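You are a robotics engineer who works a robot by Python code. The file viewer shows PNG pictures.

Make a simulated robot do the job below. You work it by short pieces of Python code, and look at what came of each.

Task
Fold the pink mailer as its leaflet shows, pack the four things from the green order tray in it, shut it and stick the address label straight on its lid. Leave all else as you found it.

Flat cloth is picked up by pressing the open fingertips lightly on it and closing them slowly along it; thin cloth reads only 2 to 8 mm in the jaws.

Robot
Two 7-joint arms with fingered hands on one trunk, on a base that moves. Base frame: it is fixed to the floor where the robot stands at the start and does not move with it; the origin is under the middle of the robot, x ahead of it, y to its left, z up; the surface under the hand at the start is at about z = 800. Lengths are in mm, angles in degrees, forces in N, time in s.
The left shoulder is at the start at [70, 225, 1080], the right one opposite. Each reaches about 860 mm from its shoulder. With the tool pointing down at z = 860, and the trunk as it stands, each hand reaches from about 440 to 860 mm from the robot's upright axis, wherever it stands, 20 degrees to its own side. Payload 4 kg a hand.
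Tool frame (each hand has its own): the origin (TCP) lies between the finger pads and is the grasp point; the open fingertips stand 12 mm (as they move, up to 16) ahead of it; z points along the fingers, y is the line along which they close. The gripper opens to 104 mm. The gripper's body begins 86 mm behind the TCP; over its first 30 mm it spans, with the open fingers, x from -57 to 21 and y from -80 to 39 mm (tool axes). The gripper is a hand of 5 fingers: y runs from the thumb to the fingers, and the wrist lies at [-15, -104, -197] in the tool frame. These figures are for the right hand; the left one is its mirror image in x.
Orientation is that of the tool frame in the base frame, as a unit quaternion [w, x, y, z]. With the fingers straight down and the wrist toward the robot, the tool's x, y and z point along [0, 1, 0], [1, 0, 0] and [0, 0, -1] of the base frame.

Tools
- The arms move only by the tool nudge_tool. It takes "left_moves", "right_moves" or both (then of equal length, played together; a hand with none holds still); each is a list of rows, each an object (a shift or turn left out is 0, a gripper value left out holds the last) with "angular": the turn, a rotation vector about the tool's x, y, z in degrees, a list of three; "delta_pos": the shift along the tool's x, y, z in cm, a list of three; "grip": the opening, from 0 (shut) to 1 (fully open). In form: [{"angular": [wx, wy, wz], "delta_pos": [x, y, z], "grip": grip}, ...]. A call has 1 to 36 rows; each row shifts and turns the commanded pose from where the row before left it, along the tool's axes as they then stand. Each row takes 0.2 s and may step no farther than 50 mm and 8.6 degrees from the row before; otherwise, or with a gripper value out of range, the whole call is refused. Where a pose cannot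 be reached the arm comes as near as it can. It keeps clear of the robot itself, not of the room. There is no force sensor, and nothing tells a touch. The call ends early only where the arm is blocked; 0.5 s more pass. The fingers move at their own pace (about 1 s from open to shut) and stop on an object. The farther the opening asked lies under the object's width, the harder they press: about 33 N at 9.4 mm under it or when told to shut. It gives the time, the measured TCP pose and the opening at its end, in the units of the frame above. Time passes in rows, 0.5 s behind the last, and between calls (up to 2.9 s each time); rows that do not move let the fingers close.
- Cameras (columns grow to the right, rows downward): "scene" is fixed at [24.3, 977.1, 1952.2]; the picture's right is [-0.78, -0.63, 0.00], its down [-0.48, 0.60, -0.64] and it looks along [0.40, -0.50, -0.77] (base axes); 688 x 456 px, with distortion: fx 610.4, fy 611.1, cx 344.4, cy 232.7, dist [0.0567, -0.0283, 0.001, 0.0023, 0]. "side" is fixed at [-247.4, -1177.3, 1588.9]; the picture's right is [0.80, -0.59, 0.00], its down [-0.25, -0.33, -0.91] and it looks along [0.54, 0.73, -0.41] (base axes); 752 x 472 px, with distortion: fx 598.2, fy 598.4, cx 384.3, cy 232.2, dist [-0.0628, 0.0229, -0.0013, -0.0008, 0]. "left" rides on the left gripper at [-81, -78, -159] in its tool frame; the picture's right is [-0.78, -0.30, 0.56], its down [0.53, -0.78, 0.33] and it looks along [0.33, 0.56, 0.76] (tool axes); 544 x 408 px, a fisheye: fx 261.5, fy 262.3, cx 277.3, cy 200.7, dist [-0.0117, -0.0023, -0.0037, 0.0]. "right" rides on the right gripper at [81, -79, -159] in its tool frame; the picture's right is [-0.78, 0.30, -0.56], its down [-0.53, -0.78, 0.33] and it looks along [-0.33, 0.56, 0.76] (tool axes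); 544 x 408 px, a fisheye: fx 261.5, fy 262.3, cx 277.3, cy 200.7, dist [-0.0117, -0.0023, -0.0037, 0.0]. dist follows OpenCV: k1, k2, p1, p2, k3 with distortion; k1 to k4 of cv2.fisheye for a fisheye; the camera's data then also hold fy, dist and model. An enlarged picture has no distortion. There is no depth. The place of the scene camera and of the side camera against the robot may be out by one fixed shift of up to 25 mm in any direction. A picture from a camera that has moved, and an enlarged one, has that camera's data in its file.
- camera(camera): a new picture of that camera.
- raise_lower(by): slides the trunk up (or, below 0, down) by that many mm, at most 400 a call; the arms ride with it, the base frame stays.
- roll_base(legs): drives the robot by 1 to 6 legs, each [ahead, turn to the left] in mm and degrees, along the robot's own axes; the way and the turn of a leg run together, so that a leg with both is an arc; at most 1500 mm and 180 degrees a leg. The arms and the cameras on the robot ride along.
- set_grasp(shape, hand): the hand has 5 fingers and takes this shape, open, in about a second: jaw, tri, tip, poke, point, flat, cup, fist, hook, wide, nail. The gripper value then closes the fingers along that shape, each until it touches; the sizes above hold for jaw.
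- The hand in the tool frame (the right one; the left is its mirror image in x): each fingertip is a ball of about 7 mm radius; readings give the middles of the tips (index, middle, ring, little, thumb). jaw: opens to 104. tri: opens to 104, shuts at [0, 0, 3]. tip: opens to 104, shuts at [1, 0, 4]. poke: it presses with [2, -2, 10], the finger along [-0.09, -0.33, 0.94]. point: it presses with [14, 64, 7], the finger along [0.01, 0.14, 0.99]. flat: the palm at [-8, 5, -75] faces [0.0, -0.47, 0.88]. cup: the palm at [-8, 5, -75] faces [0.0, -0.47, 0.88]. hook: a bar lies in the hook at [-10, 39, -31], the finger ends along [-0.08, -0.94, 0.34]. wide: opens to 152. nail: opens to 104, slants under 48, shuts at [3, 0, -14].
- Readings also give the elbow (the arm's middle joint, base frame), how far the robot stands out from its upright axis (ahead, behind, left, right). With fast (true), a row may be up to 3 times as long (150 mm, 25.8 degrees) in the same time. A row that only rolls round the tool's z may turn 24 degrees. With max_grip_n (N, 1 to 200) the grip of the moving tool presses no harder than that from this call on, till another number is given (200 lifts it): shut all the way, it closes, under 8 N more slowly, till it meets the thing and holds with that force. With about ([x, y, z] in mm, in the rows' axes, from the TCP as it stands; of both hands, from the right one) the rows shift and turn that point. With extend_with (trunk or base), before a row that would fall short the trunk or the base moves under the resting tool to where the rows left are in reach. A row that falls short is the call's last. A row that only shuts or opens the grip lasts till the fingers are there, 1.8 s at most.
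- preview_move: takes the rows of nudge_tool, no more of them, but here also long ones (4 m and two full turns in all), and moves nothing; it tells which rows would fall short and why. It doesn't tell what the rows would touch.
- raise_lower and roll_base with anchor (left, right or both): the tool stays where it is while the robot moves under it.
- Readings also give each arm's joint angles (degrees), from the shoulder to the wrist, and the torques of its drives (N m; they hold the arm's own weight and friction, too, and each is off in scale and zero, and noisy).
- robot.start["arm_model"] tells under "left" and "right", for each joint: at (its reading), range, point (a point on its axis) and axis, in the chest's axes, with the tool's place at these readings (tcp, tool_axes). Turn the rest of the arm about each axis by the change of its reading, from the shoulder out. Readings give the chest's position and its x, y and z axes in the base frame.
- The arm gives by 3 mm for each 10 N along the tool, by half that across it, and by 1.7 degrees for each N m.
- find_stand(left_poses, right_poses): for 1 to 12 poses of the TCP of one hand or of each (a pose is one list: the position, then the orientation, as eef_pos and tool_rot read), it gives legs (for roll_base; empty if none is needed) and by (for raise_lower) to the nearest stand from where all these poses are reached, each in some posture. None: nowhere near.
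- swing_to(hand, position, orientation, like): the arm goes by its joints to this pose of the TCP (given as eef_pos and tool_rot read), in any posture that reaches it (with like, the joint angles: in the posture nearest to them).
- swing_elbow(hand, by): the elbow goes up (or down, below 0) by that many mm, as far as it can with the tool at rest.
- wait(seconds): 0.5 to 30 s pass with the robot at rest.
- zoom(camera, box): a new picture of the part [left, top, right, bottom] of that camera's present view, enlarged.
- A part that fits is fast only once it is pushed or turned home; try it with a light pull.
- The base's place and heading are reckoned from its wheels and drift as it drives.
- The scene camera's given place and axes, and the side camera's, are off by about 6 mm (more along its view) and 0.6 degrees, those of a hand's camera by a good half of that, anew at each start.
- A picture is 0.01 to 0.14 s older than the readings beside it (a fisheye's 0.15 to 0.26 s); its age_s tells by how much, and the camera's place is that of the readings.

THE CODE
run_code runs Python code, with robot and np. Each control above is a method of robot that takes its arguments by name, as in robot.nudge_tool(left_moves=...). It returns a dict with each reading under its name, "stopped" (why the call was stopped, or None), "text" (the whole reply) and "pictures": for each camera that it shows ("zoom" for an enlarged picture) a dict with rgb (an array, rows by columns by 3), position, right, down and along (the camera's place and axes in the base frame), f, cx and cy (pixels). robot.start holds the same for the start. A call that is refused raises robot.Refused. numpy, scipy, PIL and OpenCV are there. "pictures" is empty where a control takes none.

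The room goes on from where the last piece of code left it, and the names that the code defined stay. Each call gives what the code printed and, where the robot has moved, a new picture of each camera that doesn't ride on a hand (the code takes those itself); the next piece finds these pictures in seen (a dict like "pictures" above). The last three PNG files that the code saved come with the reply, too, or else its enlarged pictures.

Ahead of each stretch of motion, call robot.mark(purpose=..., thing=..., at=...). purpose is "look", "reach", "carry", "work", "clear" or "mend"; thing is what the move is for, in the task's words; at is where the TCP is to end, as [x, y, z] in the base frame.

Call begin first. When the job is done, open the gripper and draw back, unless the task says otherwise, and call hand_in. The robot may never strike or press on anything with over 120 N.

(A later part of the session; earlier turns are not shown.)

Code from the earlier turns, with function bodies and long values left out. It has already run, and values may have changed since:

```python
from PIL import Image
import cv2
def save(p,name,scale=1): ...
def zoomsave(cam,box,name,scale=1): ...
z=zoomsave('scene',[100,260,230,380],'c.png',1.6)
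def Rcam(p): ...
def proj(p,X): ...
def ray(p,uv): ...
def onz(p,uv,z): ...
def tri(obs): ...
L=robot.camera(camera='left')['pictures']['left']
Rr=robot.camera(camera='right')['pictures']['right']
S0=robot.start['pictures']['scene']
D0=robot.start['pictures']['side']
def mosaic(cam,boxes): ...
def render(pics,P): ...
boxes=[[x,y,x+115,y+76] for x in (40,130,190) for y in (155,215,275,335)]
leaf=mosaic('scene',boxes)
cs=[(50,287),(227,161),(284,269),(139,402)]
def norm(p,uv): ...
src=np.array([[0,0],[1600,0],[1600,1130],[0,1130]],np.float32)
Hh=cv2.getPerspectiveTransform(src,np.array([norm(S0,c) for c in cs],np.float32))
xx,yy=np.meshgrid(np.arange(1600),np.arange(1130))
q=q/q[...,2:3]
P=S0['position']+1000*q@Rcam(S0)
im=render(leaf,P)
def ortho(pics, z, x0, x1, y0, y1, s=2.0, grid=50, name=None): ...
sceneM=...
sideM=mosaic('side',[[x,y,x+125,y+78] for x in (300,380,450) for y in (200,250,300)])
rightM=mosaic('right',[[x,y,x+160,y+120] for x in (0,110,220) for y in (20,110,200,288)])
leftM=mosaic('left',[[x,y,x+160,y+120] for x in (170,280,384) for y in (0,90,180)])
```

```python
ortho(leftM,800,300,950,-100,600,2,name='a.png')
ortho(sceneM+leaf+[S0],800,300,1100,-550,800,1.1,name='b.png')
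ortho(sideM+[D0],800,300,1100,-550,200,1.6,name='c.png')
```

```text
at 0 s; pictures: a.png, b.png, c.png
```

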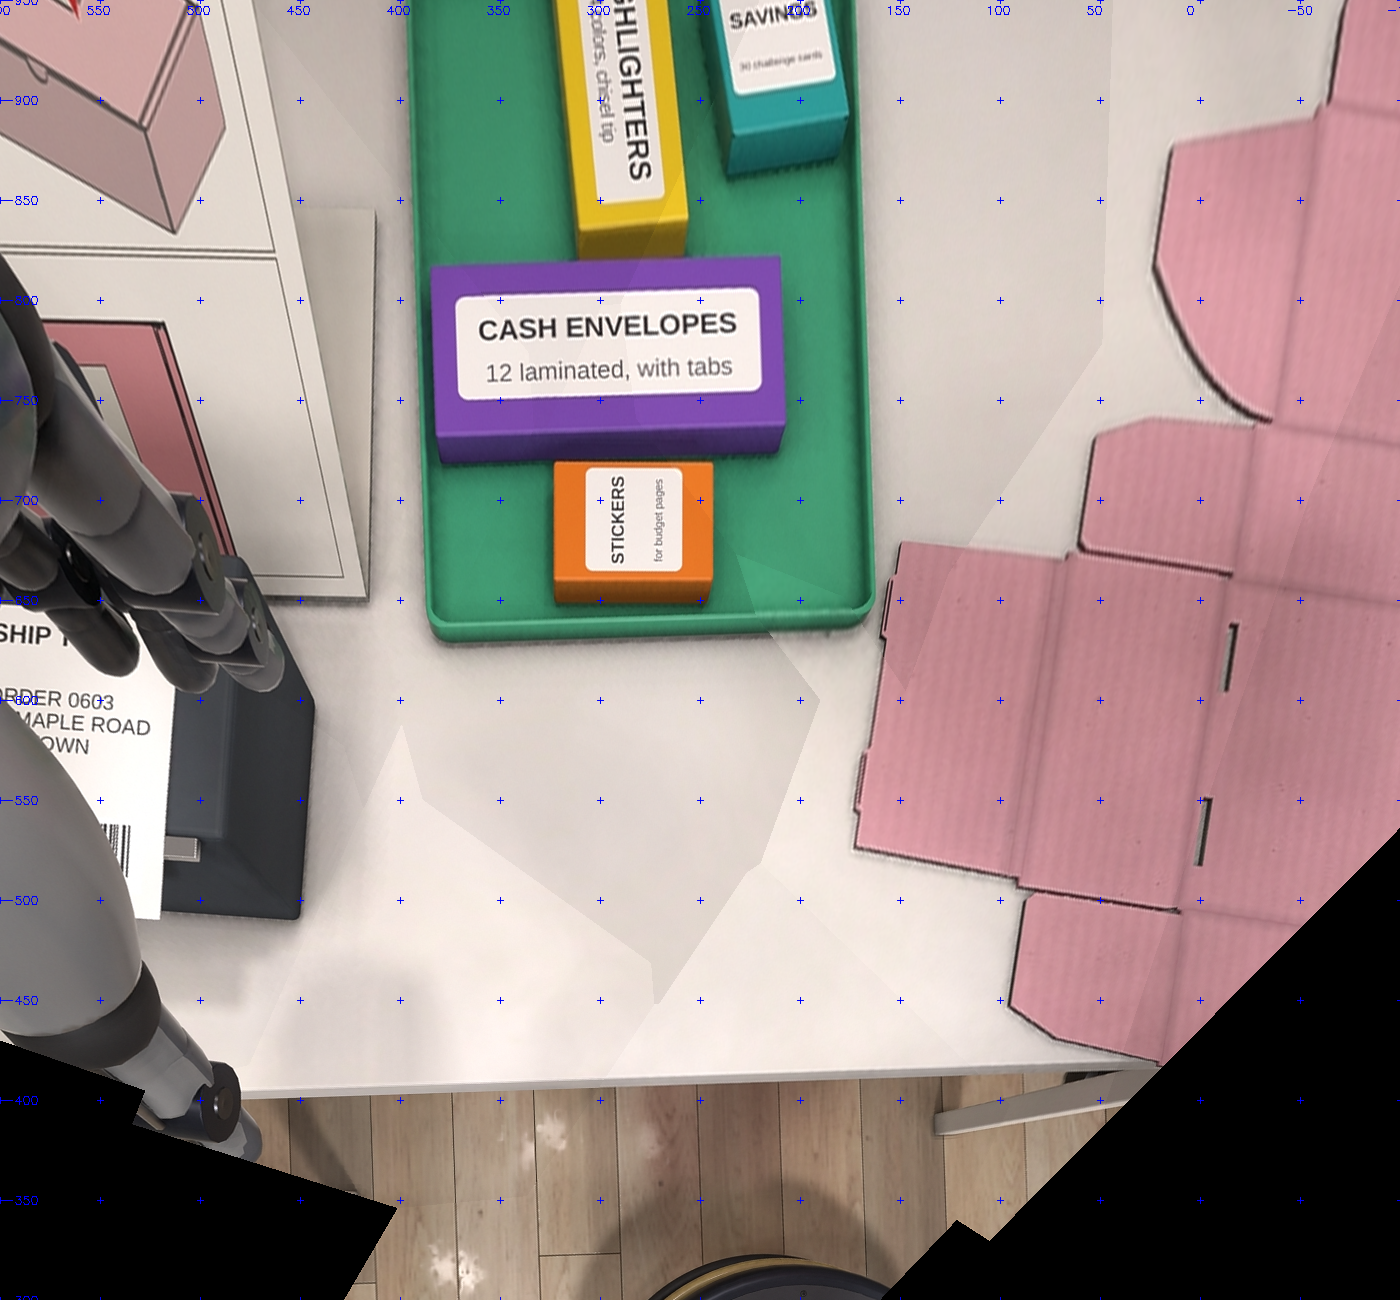

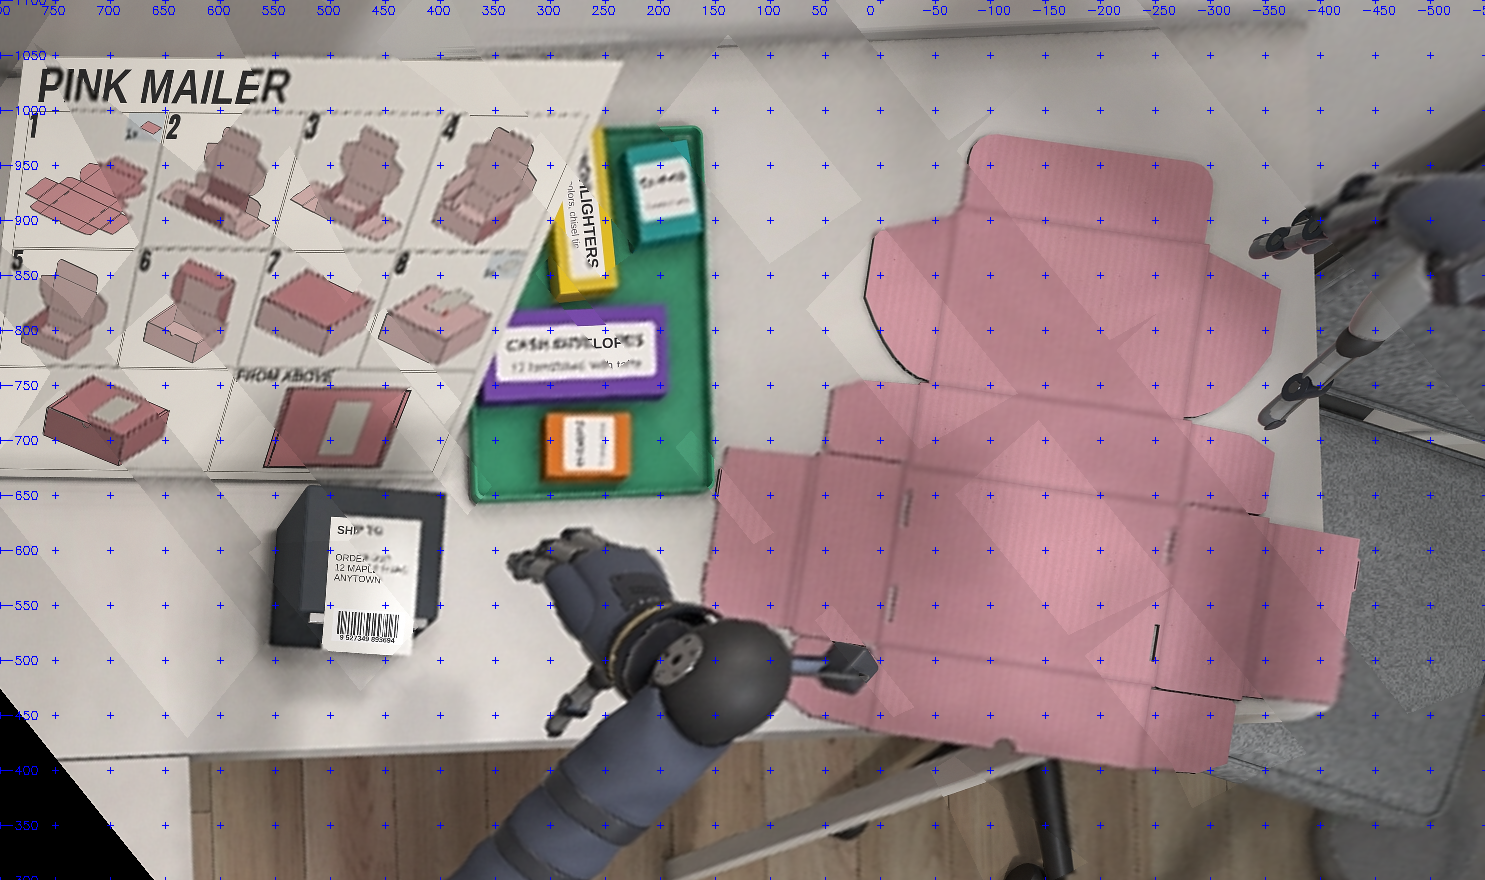

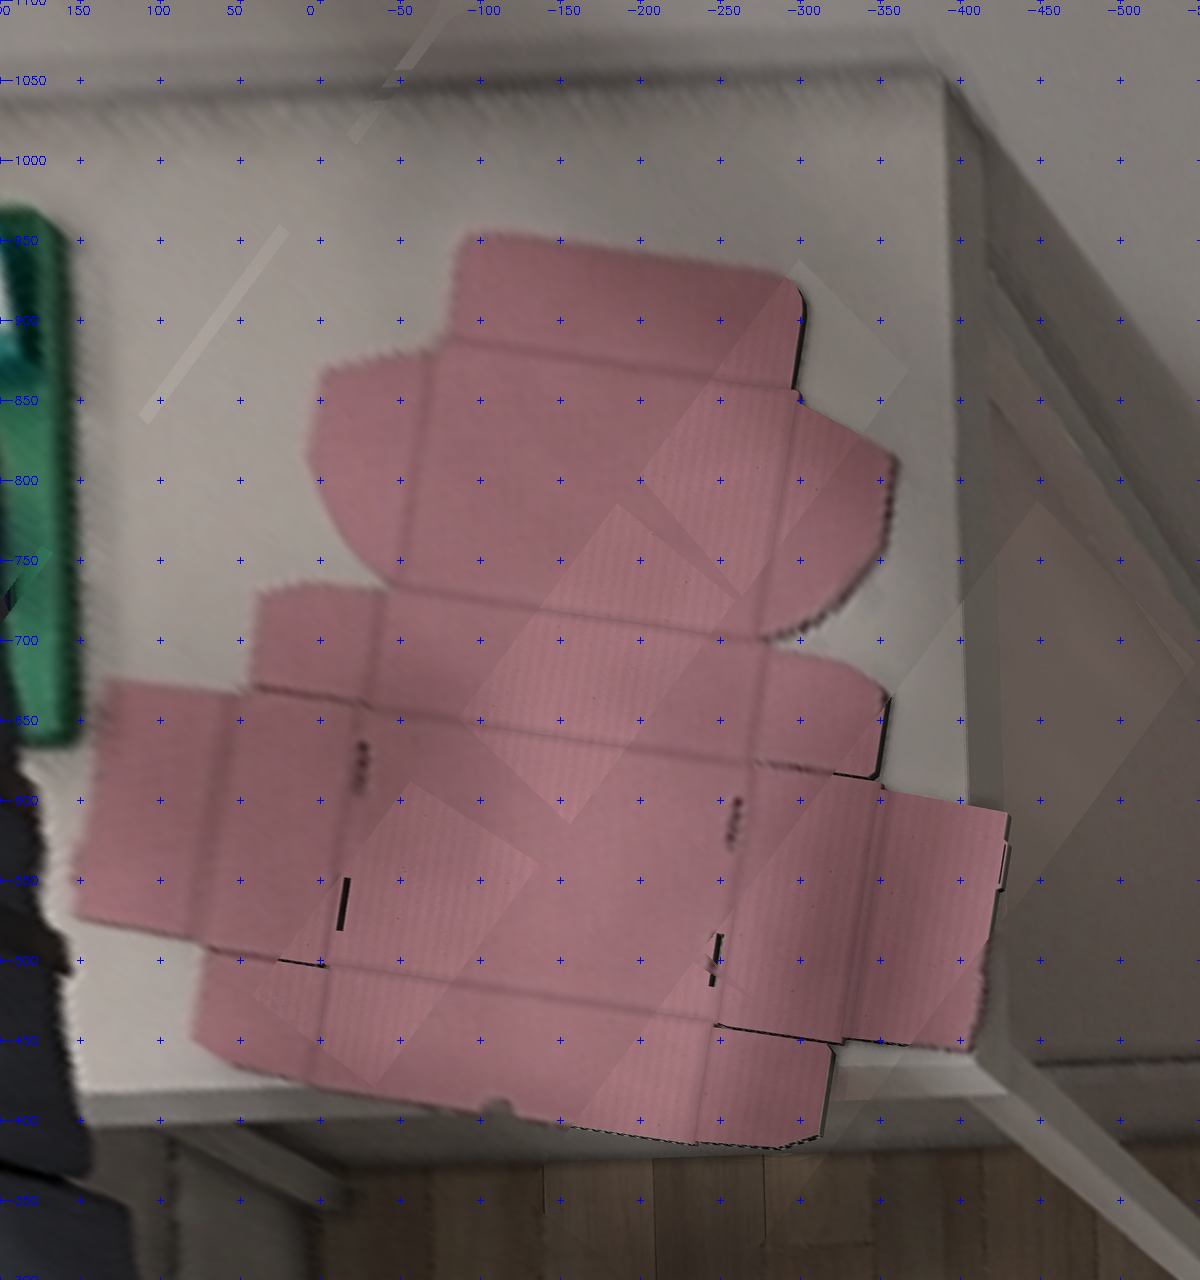

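```python
from scipy.spatial.transform import Rotation as Rot
from scipy.optimize import least_squares
F={ 'F1':dict(scene=(321,516),side=(340,549),right=(295,545),left=(902,542)),
'F2':dict(side=(295,846),right=(250,845),left=(855,847)),
'F3':dict(scene=(647,627),side=(656,661),right=(620,660),left=(1231,657)),
'F4':dict(scene=(620,800),side=(629,830),right=(593,832),left=(1203,832)),
'F5':dict(scene=(1125,697),side=(1122,731),right=(1096,733)),
'F6':dict(scene=(1099,869),side=(1096,900),right=(1070,905)),
'F7':dict(scene=(737,81),side=(750,123),right=(713,111),left=(1322,103)),
'F8':dict(scene=(1199,145),side=(1197,188),right=(1172,180)),
'F9':dict(scene=(591,124),side=(606,163),right=(567,151),left=(1175,146)),
'F10':dict(scene=(1071,1099),side=(1070,1128),right=(1041,1137)),
'F11':dict(scene=(514,410),side=(529,445),right=(489,438),left=(1097,437))}
C0=dict(scene=S0,side=D0,right=Rr,left=L)
cams=list(C0)
def o2w(c,px): return np.array([950-(px[1]+.5)/2,(600 if c=='left' else 300)-(px[0]+.5)/2,800.])
obs=[(i,c,o2w(c,px)-C0[c]['position']) for i,(k,d) in enumerate(F.items()) for c,px in d.items()]
def res(v):
    zt=v[0]; cp=v[1:25].reshape(4,6); X=v[25:].reshape(-1,2); out=[]
    for i,c,d in obs:
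        j=cams.index(c); o=C0[c]['position']+cp[j,:3]; dd=Rot.from_rotvec(np.radians(cp[j,3:])).apply(d)
        q=o+dd*(zt-o[2])/dd[2]; out+=list((q[:2]-X[i])/0.6)
    for j,c in enumerate(cams):
        sp,sr=(13,0.4) if c in('scene','side') else (2,0.22)
        out+=list(cp[j,:3]/sp)+list(cp[j,3:]/sr)
    out.append((zt-803)/10)
    return np.array(out)
v0=np.r_[803,np.zeros(24),np.array([o2w('right',d['right'])[:2] for d in F.values()]).ravel()]
s=least_squares(res,v0); v=s.x
np.set_printoptions(precision=2,suppress=True,linewidth=150)
print(v[0],np.sqrt(np.linalg.inv(s.jac.T@s.jac)[0,0])); print(v[1:25].reshape(4,6)); print(v[25:].reshape(-1,2)); print(np.abs(s.fun[:2*len(obs)]).max()*.6)
# finger tips
def q2R(q): return Rot.from_quat([q[1],q[2],q[3],q[0]]).as_matrix()
st=robot.start
def tips(st,h): return np.array(st[h+'_eef_pos'])+np.array(st[h+'_fingertips'])@q2R(st[h+'_tool_rot']).T
CP={c:v[1:25].reshape(4,6)[j] for j,c in enumerate(cams)}
def corr(p,c):
    p=dict(p); R=Rot.from_rotvec(np.radians(CP[c][3:])); p['position']=np.array(p['position'])+CP[c][:3]
    for k in('right','down','along'): p[k]=R.apply(np.array(p[k],float))
    return p
ims=[]
for cam,h in (('scene','left'),('scene','right'),('side','left'),('side','right')):
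    T=tips(st,h); uv=proj(corr(C0[cam],cam),T); c=(uv.min(0)+uv.max(0))/2
    z=corr(robot.zoom(camera=cam,box=[int(c[0]-57),int(c[1]-38),int(c[0]+58),int(c[1]+38)])['pictures']['zoom'],cam)
    im=z['rgb'].copy()
    for t,u in zip(T,proj(z,T)):
        rr=7*z['f']/((t-z['position'])@z['along']); cv2.circle(im,(int(u[0]),int(u[1])),int(rr),(255,0,0),1)
    ims.append(cv2.resize(im,(752,472)))
Image.fromarray(np.vstack([np.hstack(ims[:2]),np.hstack(ims[2:])])).save('a.png')
```

```text
804.4225445420873 2.518416236634642
[[-11.6    2.12   8.54   0.48   0.07  -0.16]
 [ -7.19   6.12   3.56   0.25  -0.1    0.11]
 [ -1.08   0.45   0.62   0.02   0.1    0.12]
 [  1.53  -0.64  -0.96   0.13  -0.01  -0.02]]
[[ 674.21  151.89]
 [ 524.75  174.32]
 [ 617.48   -9.13]
 [ 531.91    4.31]
 [ 581.41 -244.88]
 [ 496.18 -232.1 ]
 [ 888.93  -54.48]
 [ 855.05 -281.66]
 [ 868.6    17.83]
 [ 381.5  -218.55]
 [ 726.38   56.16]]
0.6462298394718289
at 0 s; pictures: a.png
```

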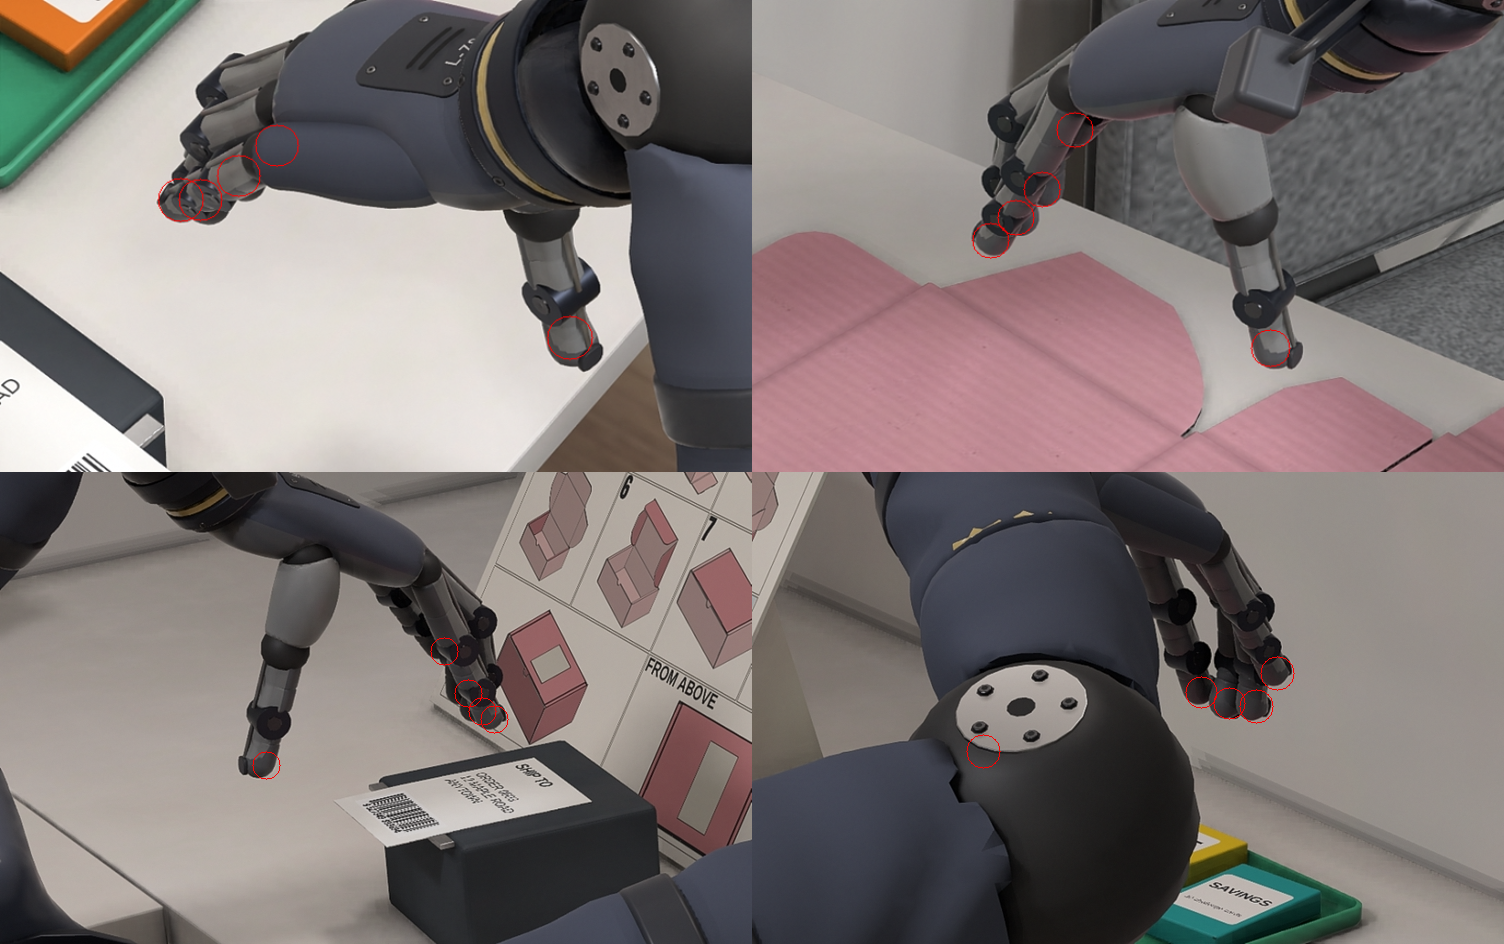

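```python
ZT=801.4  # table
def Rz(a): return Rot.from_euler('z',a,degrees=True).as_matrix()
BOX=dict(c=np.array([556.75,-120.45,ZT]),yaw=-8.7)
def b2w(p,B=None):
    B=B or BOX; return np.array(p,float)@Rz(B['yaw']).T+B['c']
def w2b(p,B=None):
    B=B or BOX; return (np.array(p,float)-B['c'])@Rz(B['yaw'])
def orthoB(pics,z,x0,x1,y0,y1,s=2.0,grid=50,name=None,B=None):
    H=int((x1-x0)*s); W=int((y1-y0)*s)
    xs=x1-(np.arange(H)+.5)/s; ys=y1-(np.arange(W)+.5)/s
    P=np.zeros((H,W,3)); P[...,0]=xs[:,None]; P[...,1]=ys[None,:]; P[...,2]=z
    im=render(pics,b2w(P,B)).copy()
    for x in range(int(np.ceil(x0/grid)*grid),int(x1)+1,grid):
        r=int((x1-x)*s); cv2.putText(im,str(x),(2,r+4),0,0.4,(0,0,255),1)
        for y in range(int(np.ceil(y0/grid)*grid),int(y1)+1,grid):
            c=int((y1-y)*s); cv2.drawMarker(im,(c,r),(0,0,255),cv2.MARKER_CROSS,7,1)
    for y in range(int(np.ceil(y0/grid)*grid),int(y1)+1,grid):
        c=int((y1-y)*s); cv2.putText(im,str(y),(c-14,14),0,0.4,(0,0,255),1)
    if name: Image.fromarray(im).save(name)
    return im
sceneC=[corr(p,'scene') for p in sceneM]; sideC=[corr(p,'side') for p in sideM]
rightC=[corr(p,'right') for p in rightM]; leftC=[corr(p,'left') for p in leftM]
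orthoB(sceneC,3,-200,420,-320,320,2.5,name='a.png')
orthoB(sideC,3,-200,420,-320,320,2.5,name='b.png')
z=zoomsave('scene',[400,0,660,230],'c.png',1.5)
```

```text
at 0 s; pictures: a.png, b.png, c.png
```

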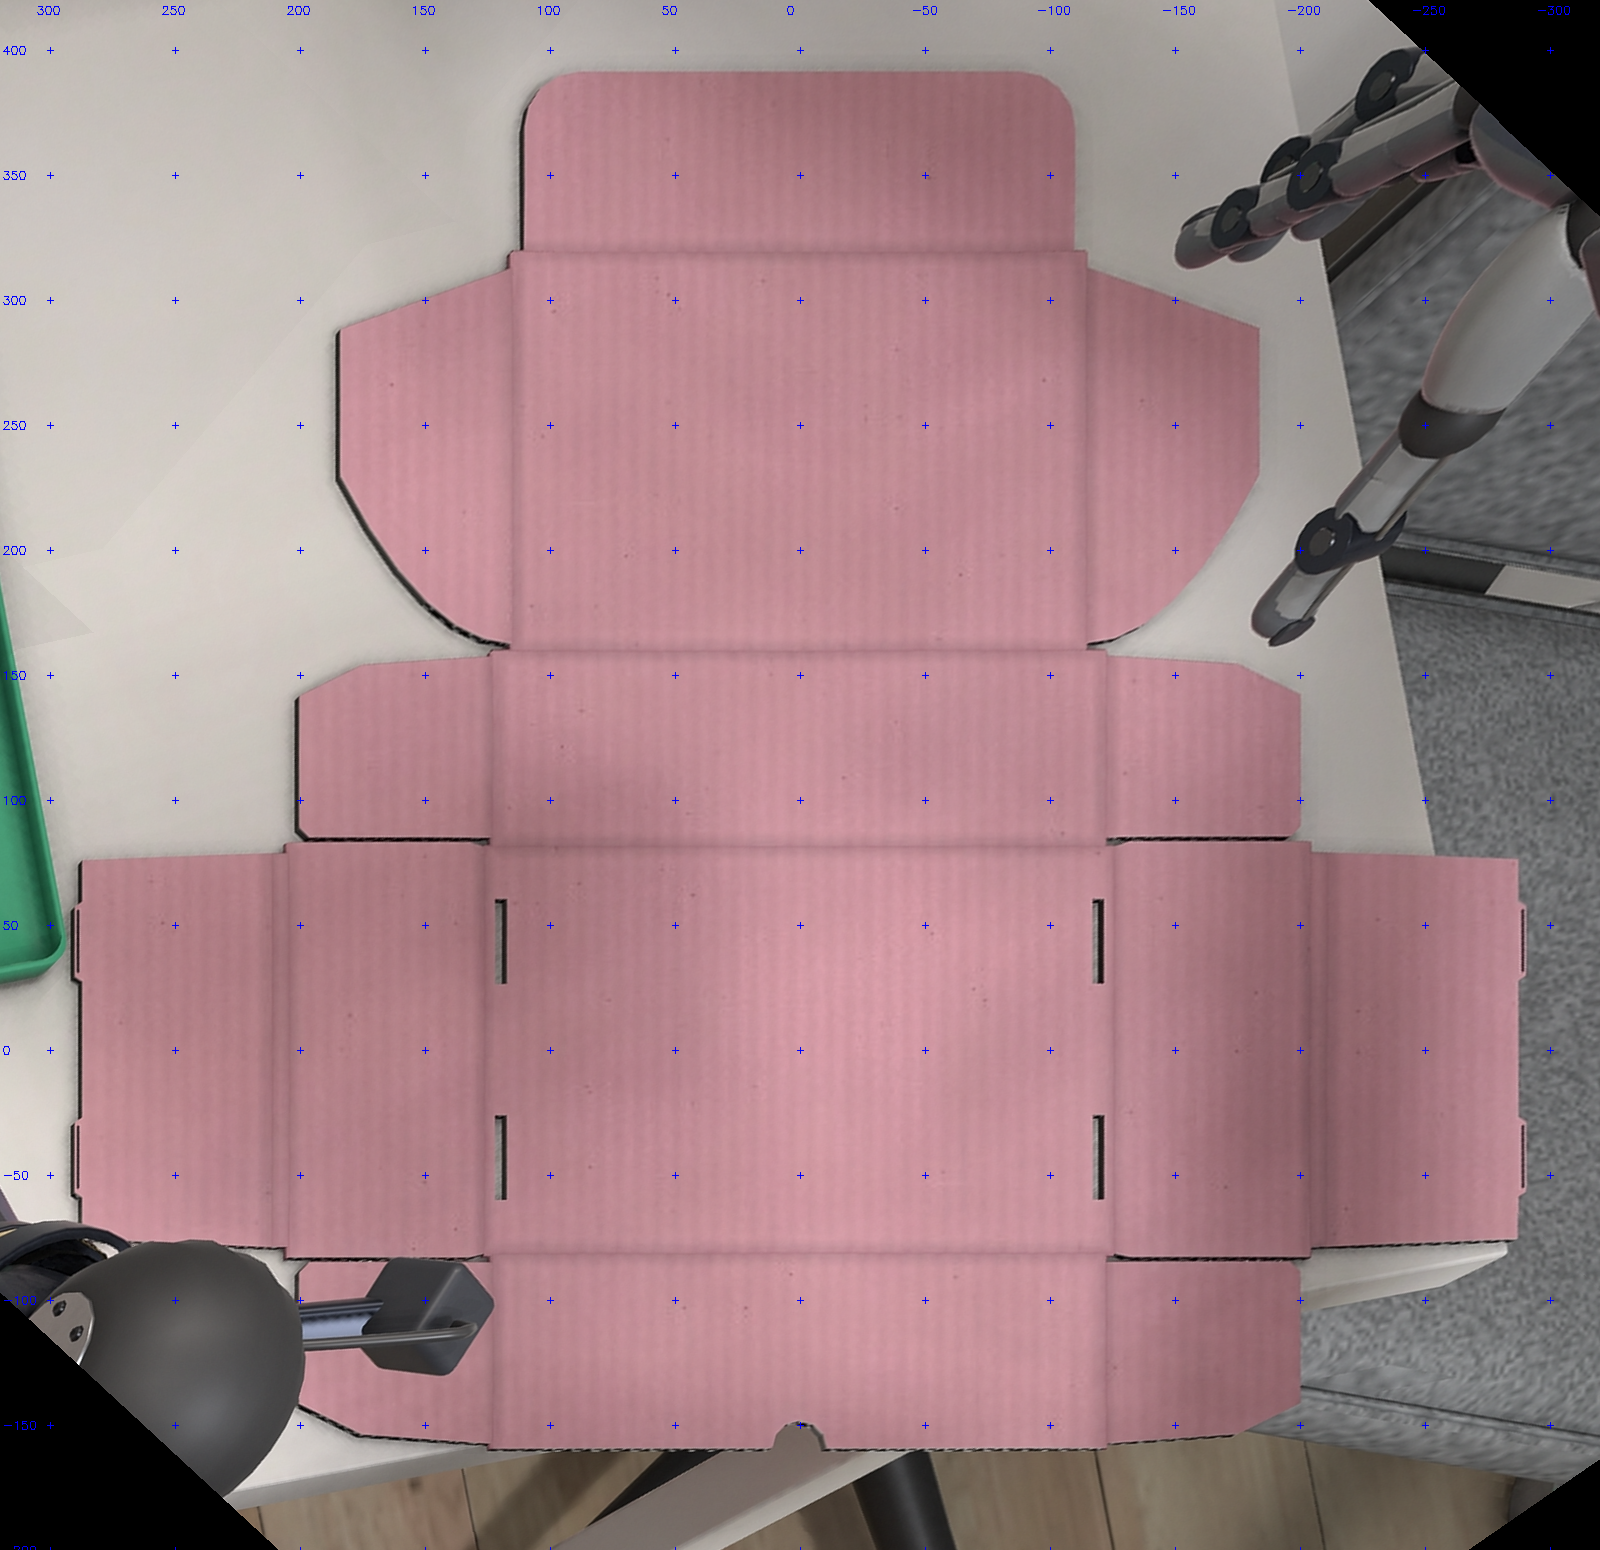

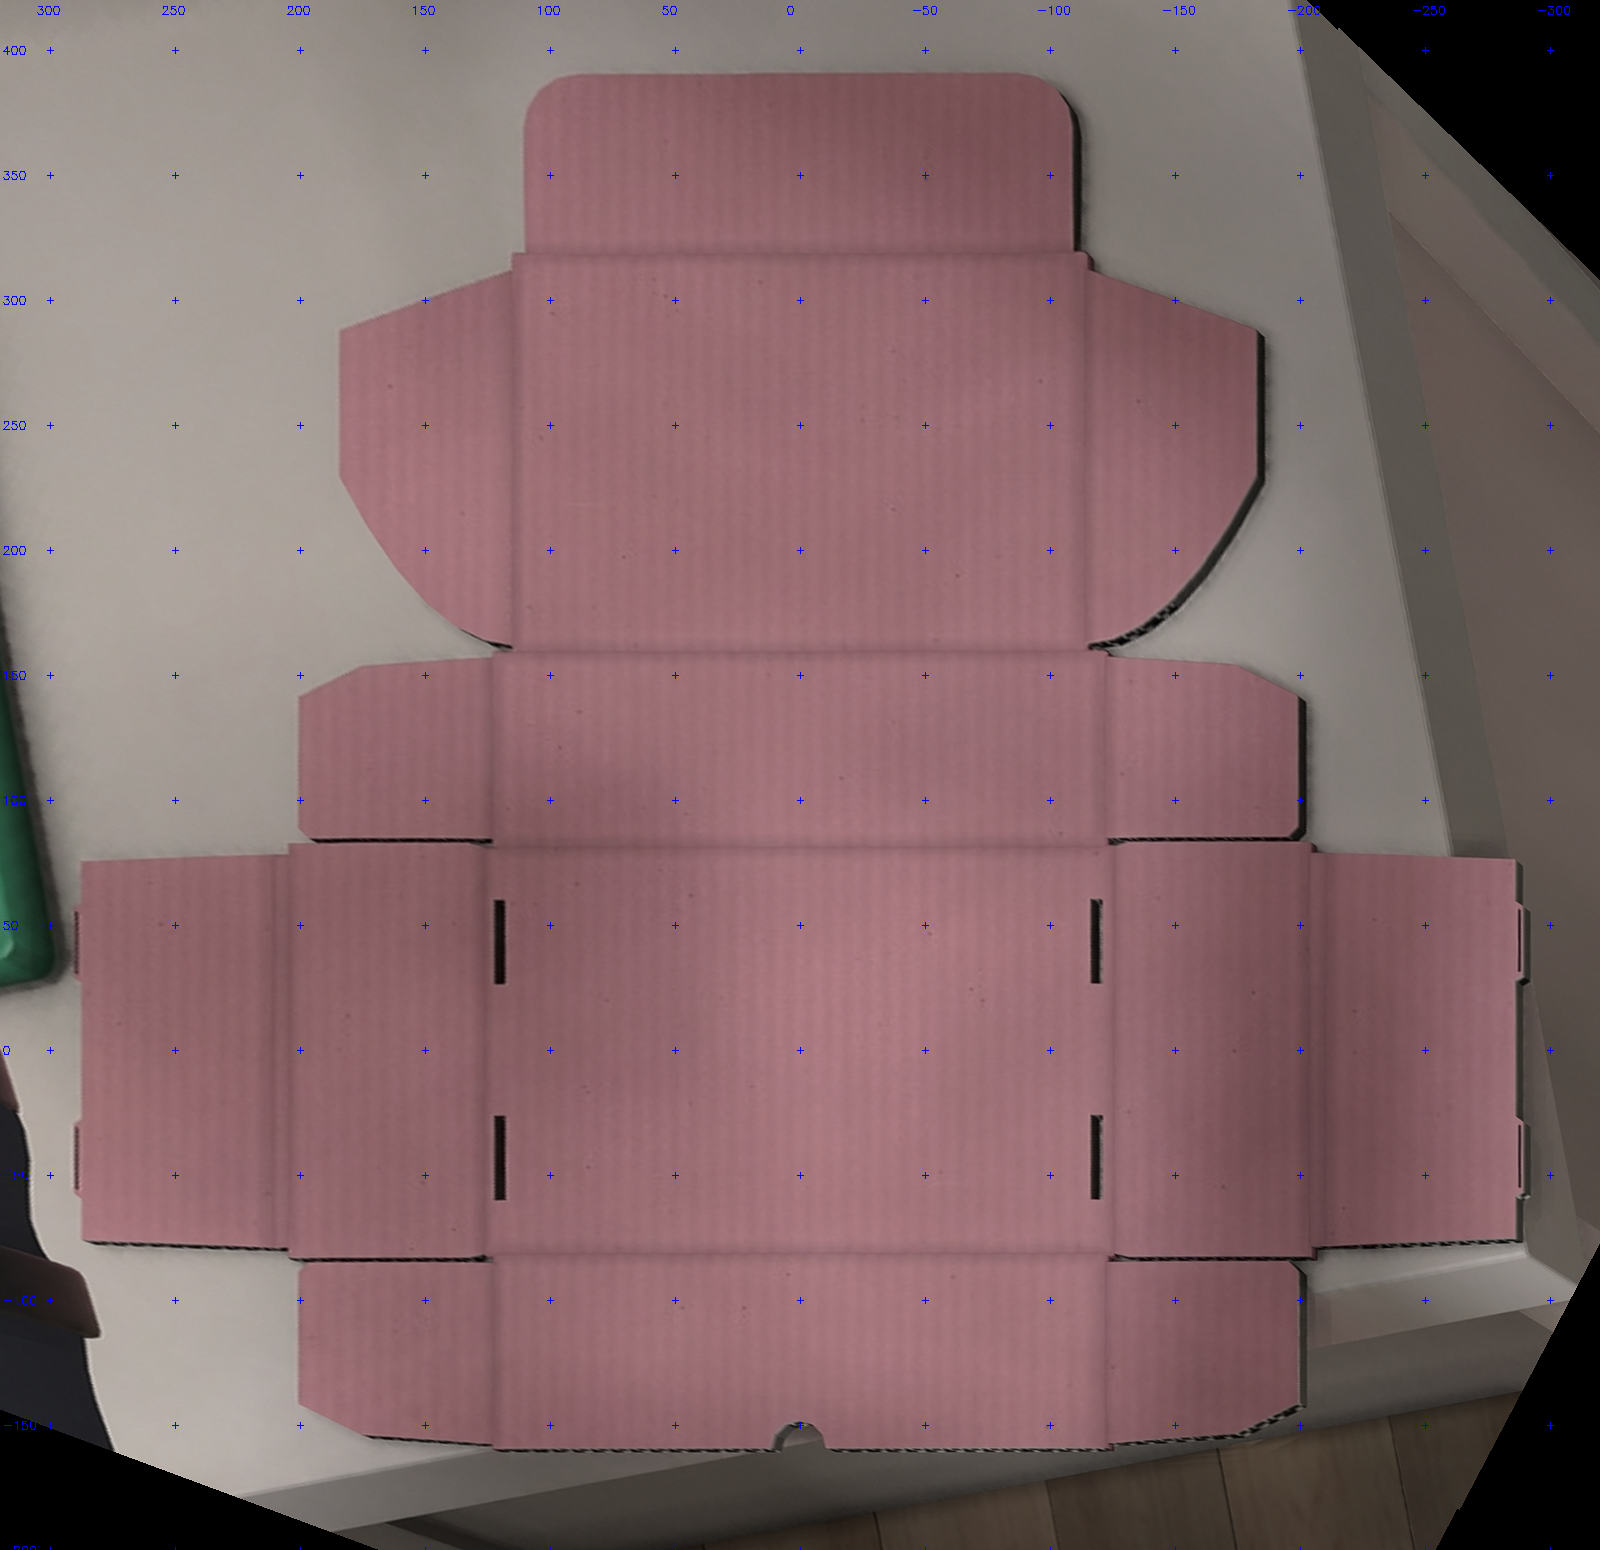

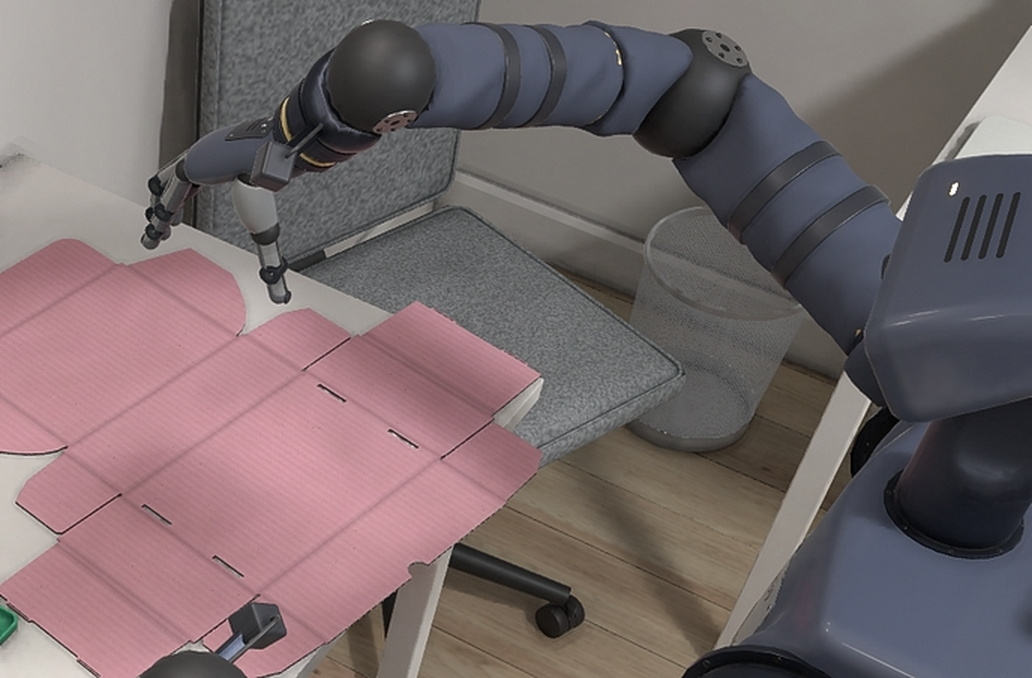

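```python
Sc=corr(S0,'scene'); Dc=corr(D0,'side')
print('right table edge',onz(Sc,(660,60),800),onz(Sc,(688,35),800), onz(Sc,(600,215),0),onz(Sc,(590,240),0))
print('chair seat',[onz(Sc,u,470).round() for u in ((470,92),(527,70),(580,127),(535,150))])
print('chair back', onz(Dc,(650,440),520), onz(Dc,(700,305),950))
print('table corner',b2w([-78,-282,0]),b2w([400,-192,0]),b2w([-178,230,0]))
AM=robot.start['arm_model']
def fk(h,q,allp=False):
    m=AM[h]; P=np.array(m['point'],float); A=np.array(m['axis'],float); A/=np.linalg.norm(A,axis=1)[:,None]
    d=np.radians(np.array(q)-np.array(m['at'])); R=np.eye(3); t=np.zeros(3); pts=[]; axs=[]
    for i in range(7):
        pts.append(R@P[i]+t); axs.append(R@A[i])
        Ri=Rot.from_rotvec(A[i]*d[i]).as_matrix(); t=t+R@(P[i]-Ri@P[i]); R=R@Ri
    p=R@np.array(m['tcp'])+t; Rt=R@np.array(m['tool_axes'],float).T
    return (p,Rt,np.array(pts),np.array(axs)) if allp else (p,Rt)
def ik(h,p,Rt,q0,it=60,qn=None):
    rg=np.array(AM[h]['range'],float); q=np.array(q0,float)
    for k in range(it):
        pp,RR,pts,axs=fk(h,q,True)
        e=np.r_[p-pp,200*Rot.from_matrix(Rt@RR.T).as_rotvec()]
        if np.linalg.norm(e)<0.05 and k>8: break
        J=np.vstack([np.cross(axs,pp-pts).T,200*axs.T])
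        Ji=J.T@np.linalg.inv(J@J.T+25*np.eye(6))
        mid=rg.mean(1); half=(rg[:,1]-rg[:,0])/2; u=(q-mid)/half
        nul=-0.15*u**7 if k<it-15 else 0*u
        dq=Ji@e+(np.eye(7)-Ji@J)@nul
        dq*=min(1,0.3/np.abs(dq).max()); q=np.clip(q+np.degrees(dq),rg[:,0]+1,rg[:,1]-1)
    pp,RR=fk(h,q)
    return q,np.linalg.norm(p-pp),np.degrees(np.linalg.norm(Rot.from_matrix(Rt@RR.T).as_rotvec()))
for h in('left','right'):
    p,R,pts,axs=fk(h,AM[h]['at'],True); print(h,np.linalg.norm(pts[3]-pts[1]),np.linalg.norm(pts[5]-pts[3]),(pts[5]-p)@R,axs[6]@R)
r=robot.preview_move(right_moves=[dict(delta_pos=[0,-10,10],angular=[0,0,0])]); print(r['text']); print(r.keys())
z=zoomsave('scene',[520,0,688,260],'a.png',1.5)
z=zoomsave('side',[450,250,752,472],'b.png',1.2)
```

```text
right table edge [ 281.45 -921.51  800.  ] [  262.84 -1107.5    800.  ] [  249.75 -1018.26     0.  ] [ 224.23 -866.28    0.  ]
chair seat [array([ 847., -825.,  470.]), array([  742., -1083.,   470.]), array([ 428., -894.,  470.]), array([ 497., -686.,  470.])]
chair back [ 940.99 -661.85  520.  ] [ 900.62 -711.95  950.  ]
table corner [ 436.99 -387.41  801.4 ] [ 923.11 -370.75  801.4 ] [415.59 133.83 801.4 ]
left 330.6301105465139 310.6427047268292 [  14.95 -104.46 -197.22] [ 0.  -0.6 -0.8]
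right 330.628220211161 310.5740169428215 [ -15.02 -104.42 -197.24] [-0.   0.6  0.8]
every row is in reach
right fingertips at the last pose, as now bent (base frame): [[567.0, -38.0, 961.0], [568.0, -55.0, 960.0], [568.0, -72.0, 964.0], [566.0, -87.0, 983.0], [450.0, -44.0, 962.0]]
dict_keys(['stopped', 'text', 'every row is in reach', 'right fingertips at the last pose, as now bent (base frame)', 'pictures'])
at 0 s; pictures: scene, side, a.png, b.png
```

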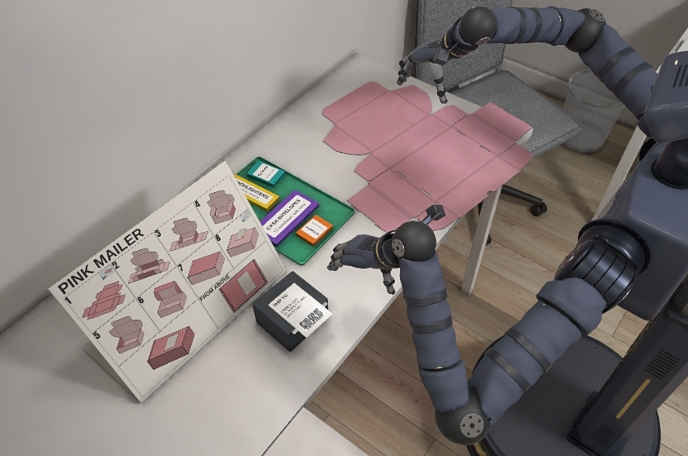

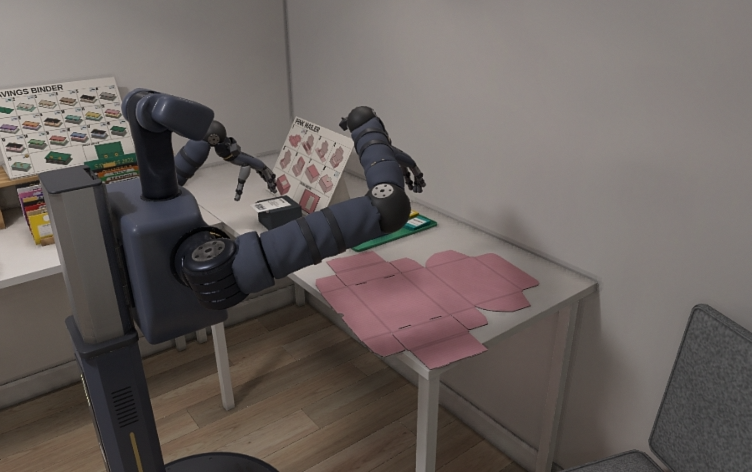

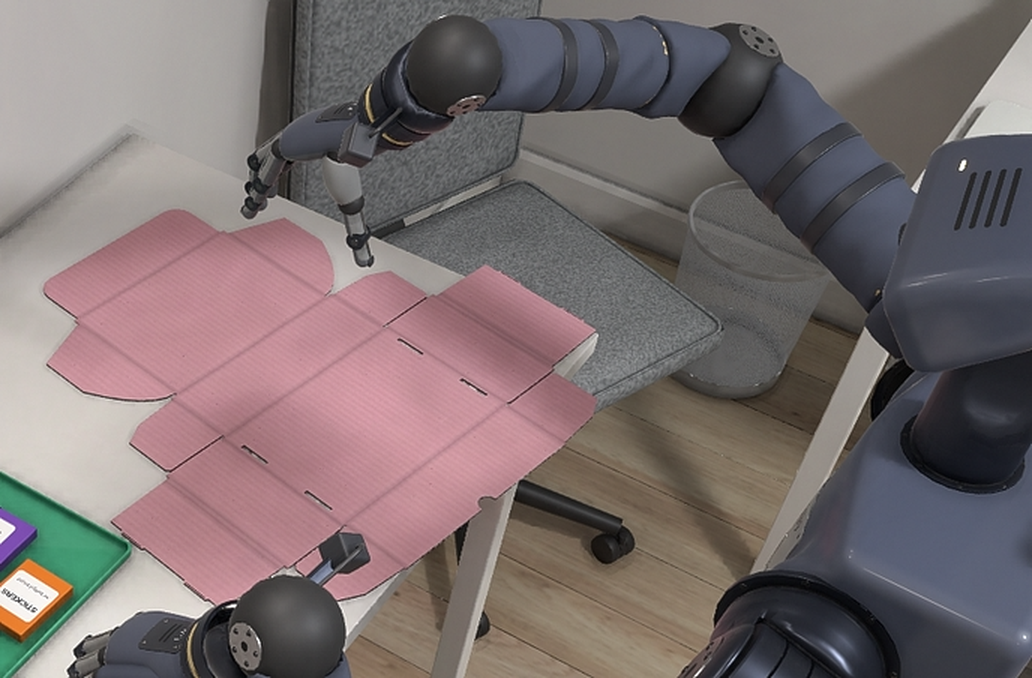

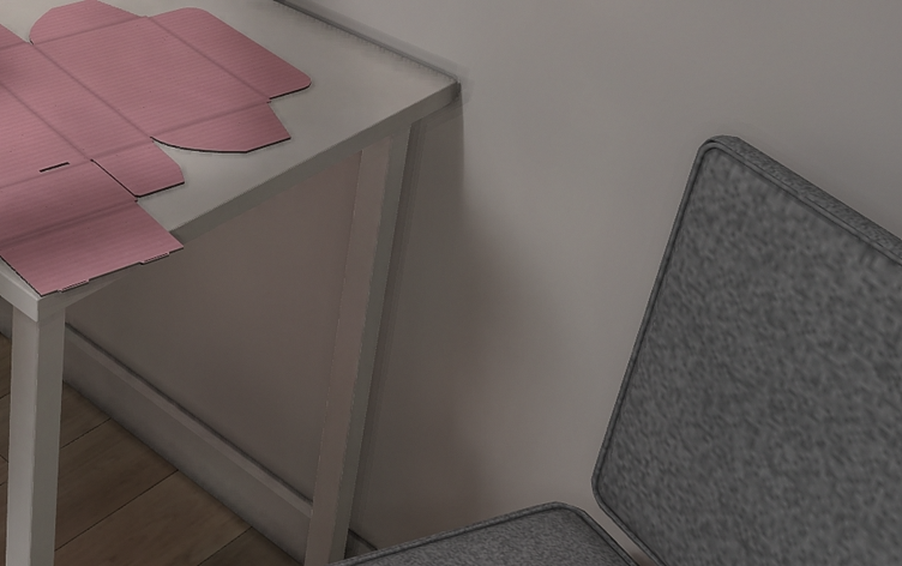

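```python
def pose(st,h): return np.array(st[h+'_eef_pos'],float),q2R(st[h+'_tool_rot'])
def zoomat(cam,X,half=60,C=None):
    base=corr(C0[cam],cam); c=proj(base,X)[0]; h,w,_=C0[cam]['rgb'].shape; hh=half*h/w
    x0=int(np.clip(c[0]-half,0,w-2*half)); y0=int(np.clip(c[1]-hh,0,h-2*hh))
    return corr(robot.zoom(camera=cam,box=[x0,y0,int(x0+2*half),int(y0+2*hh)])['pictures']['zoom'],cam)
HV={}
for cam,h,hf in (('scene','left',75),('scene','right',75),('side','left',63)):
    p,R=pose(st,h); HV[cam,h]=zoomat(cam,p+R@[0,-25,-85],hf)
def toolgrid(z,p,R,h,name,xt=0,s=4):
    # view sampled on the tool plane x=xt : columns y, rows z
    ys=np.arange(-180,100,1/s); zs=np.arange(-260,30,1/s); P=np.zeros((len(zs),len(ys),3)); P[...,0]=xt; P[...,1]=ys[None]; P[...,2]=zs[:,None]
    im=render([z],P@R.T+p).copy()
    for y in range(-180,100,20):
        cv2.putText(im,str(y),(int((y+180)*s)-10,12),0,0.4,(255,0,0),1)
        for zz in range(-260,30,20):
            cv2.drawMarker(im,(int((y+180)*s),int((zz+260)*s)),(255,0,0),cv2.MARKER_CROSS,7,1)
    for zz in range(-260,30,20): cv2.putText(im,str(zz),(2,int((zz+260)*s)),0,0.4,(255,0,0),1)
    Image.fromarray(im).save(name); print('view dir in tool',((p-z['position'])/np.linalg.norm(p-z['position']))@R)
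toolgrid(HV['side','left'],*pose(st,'left'),'left','a.png',-5)
toolgrid(HV['scene','right'],*pose(st,'right'),'right','b.png',5)
save(HV['scene','left'],'c.png',1.6)
```

```text
view dir in tool [0.86 0.37 0.34]
view dir in tool [-0.69  0.4   0.6 ]
at 0 s; pictures: a.png, b.png, c.png
```

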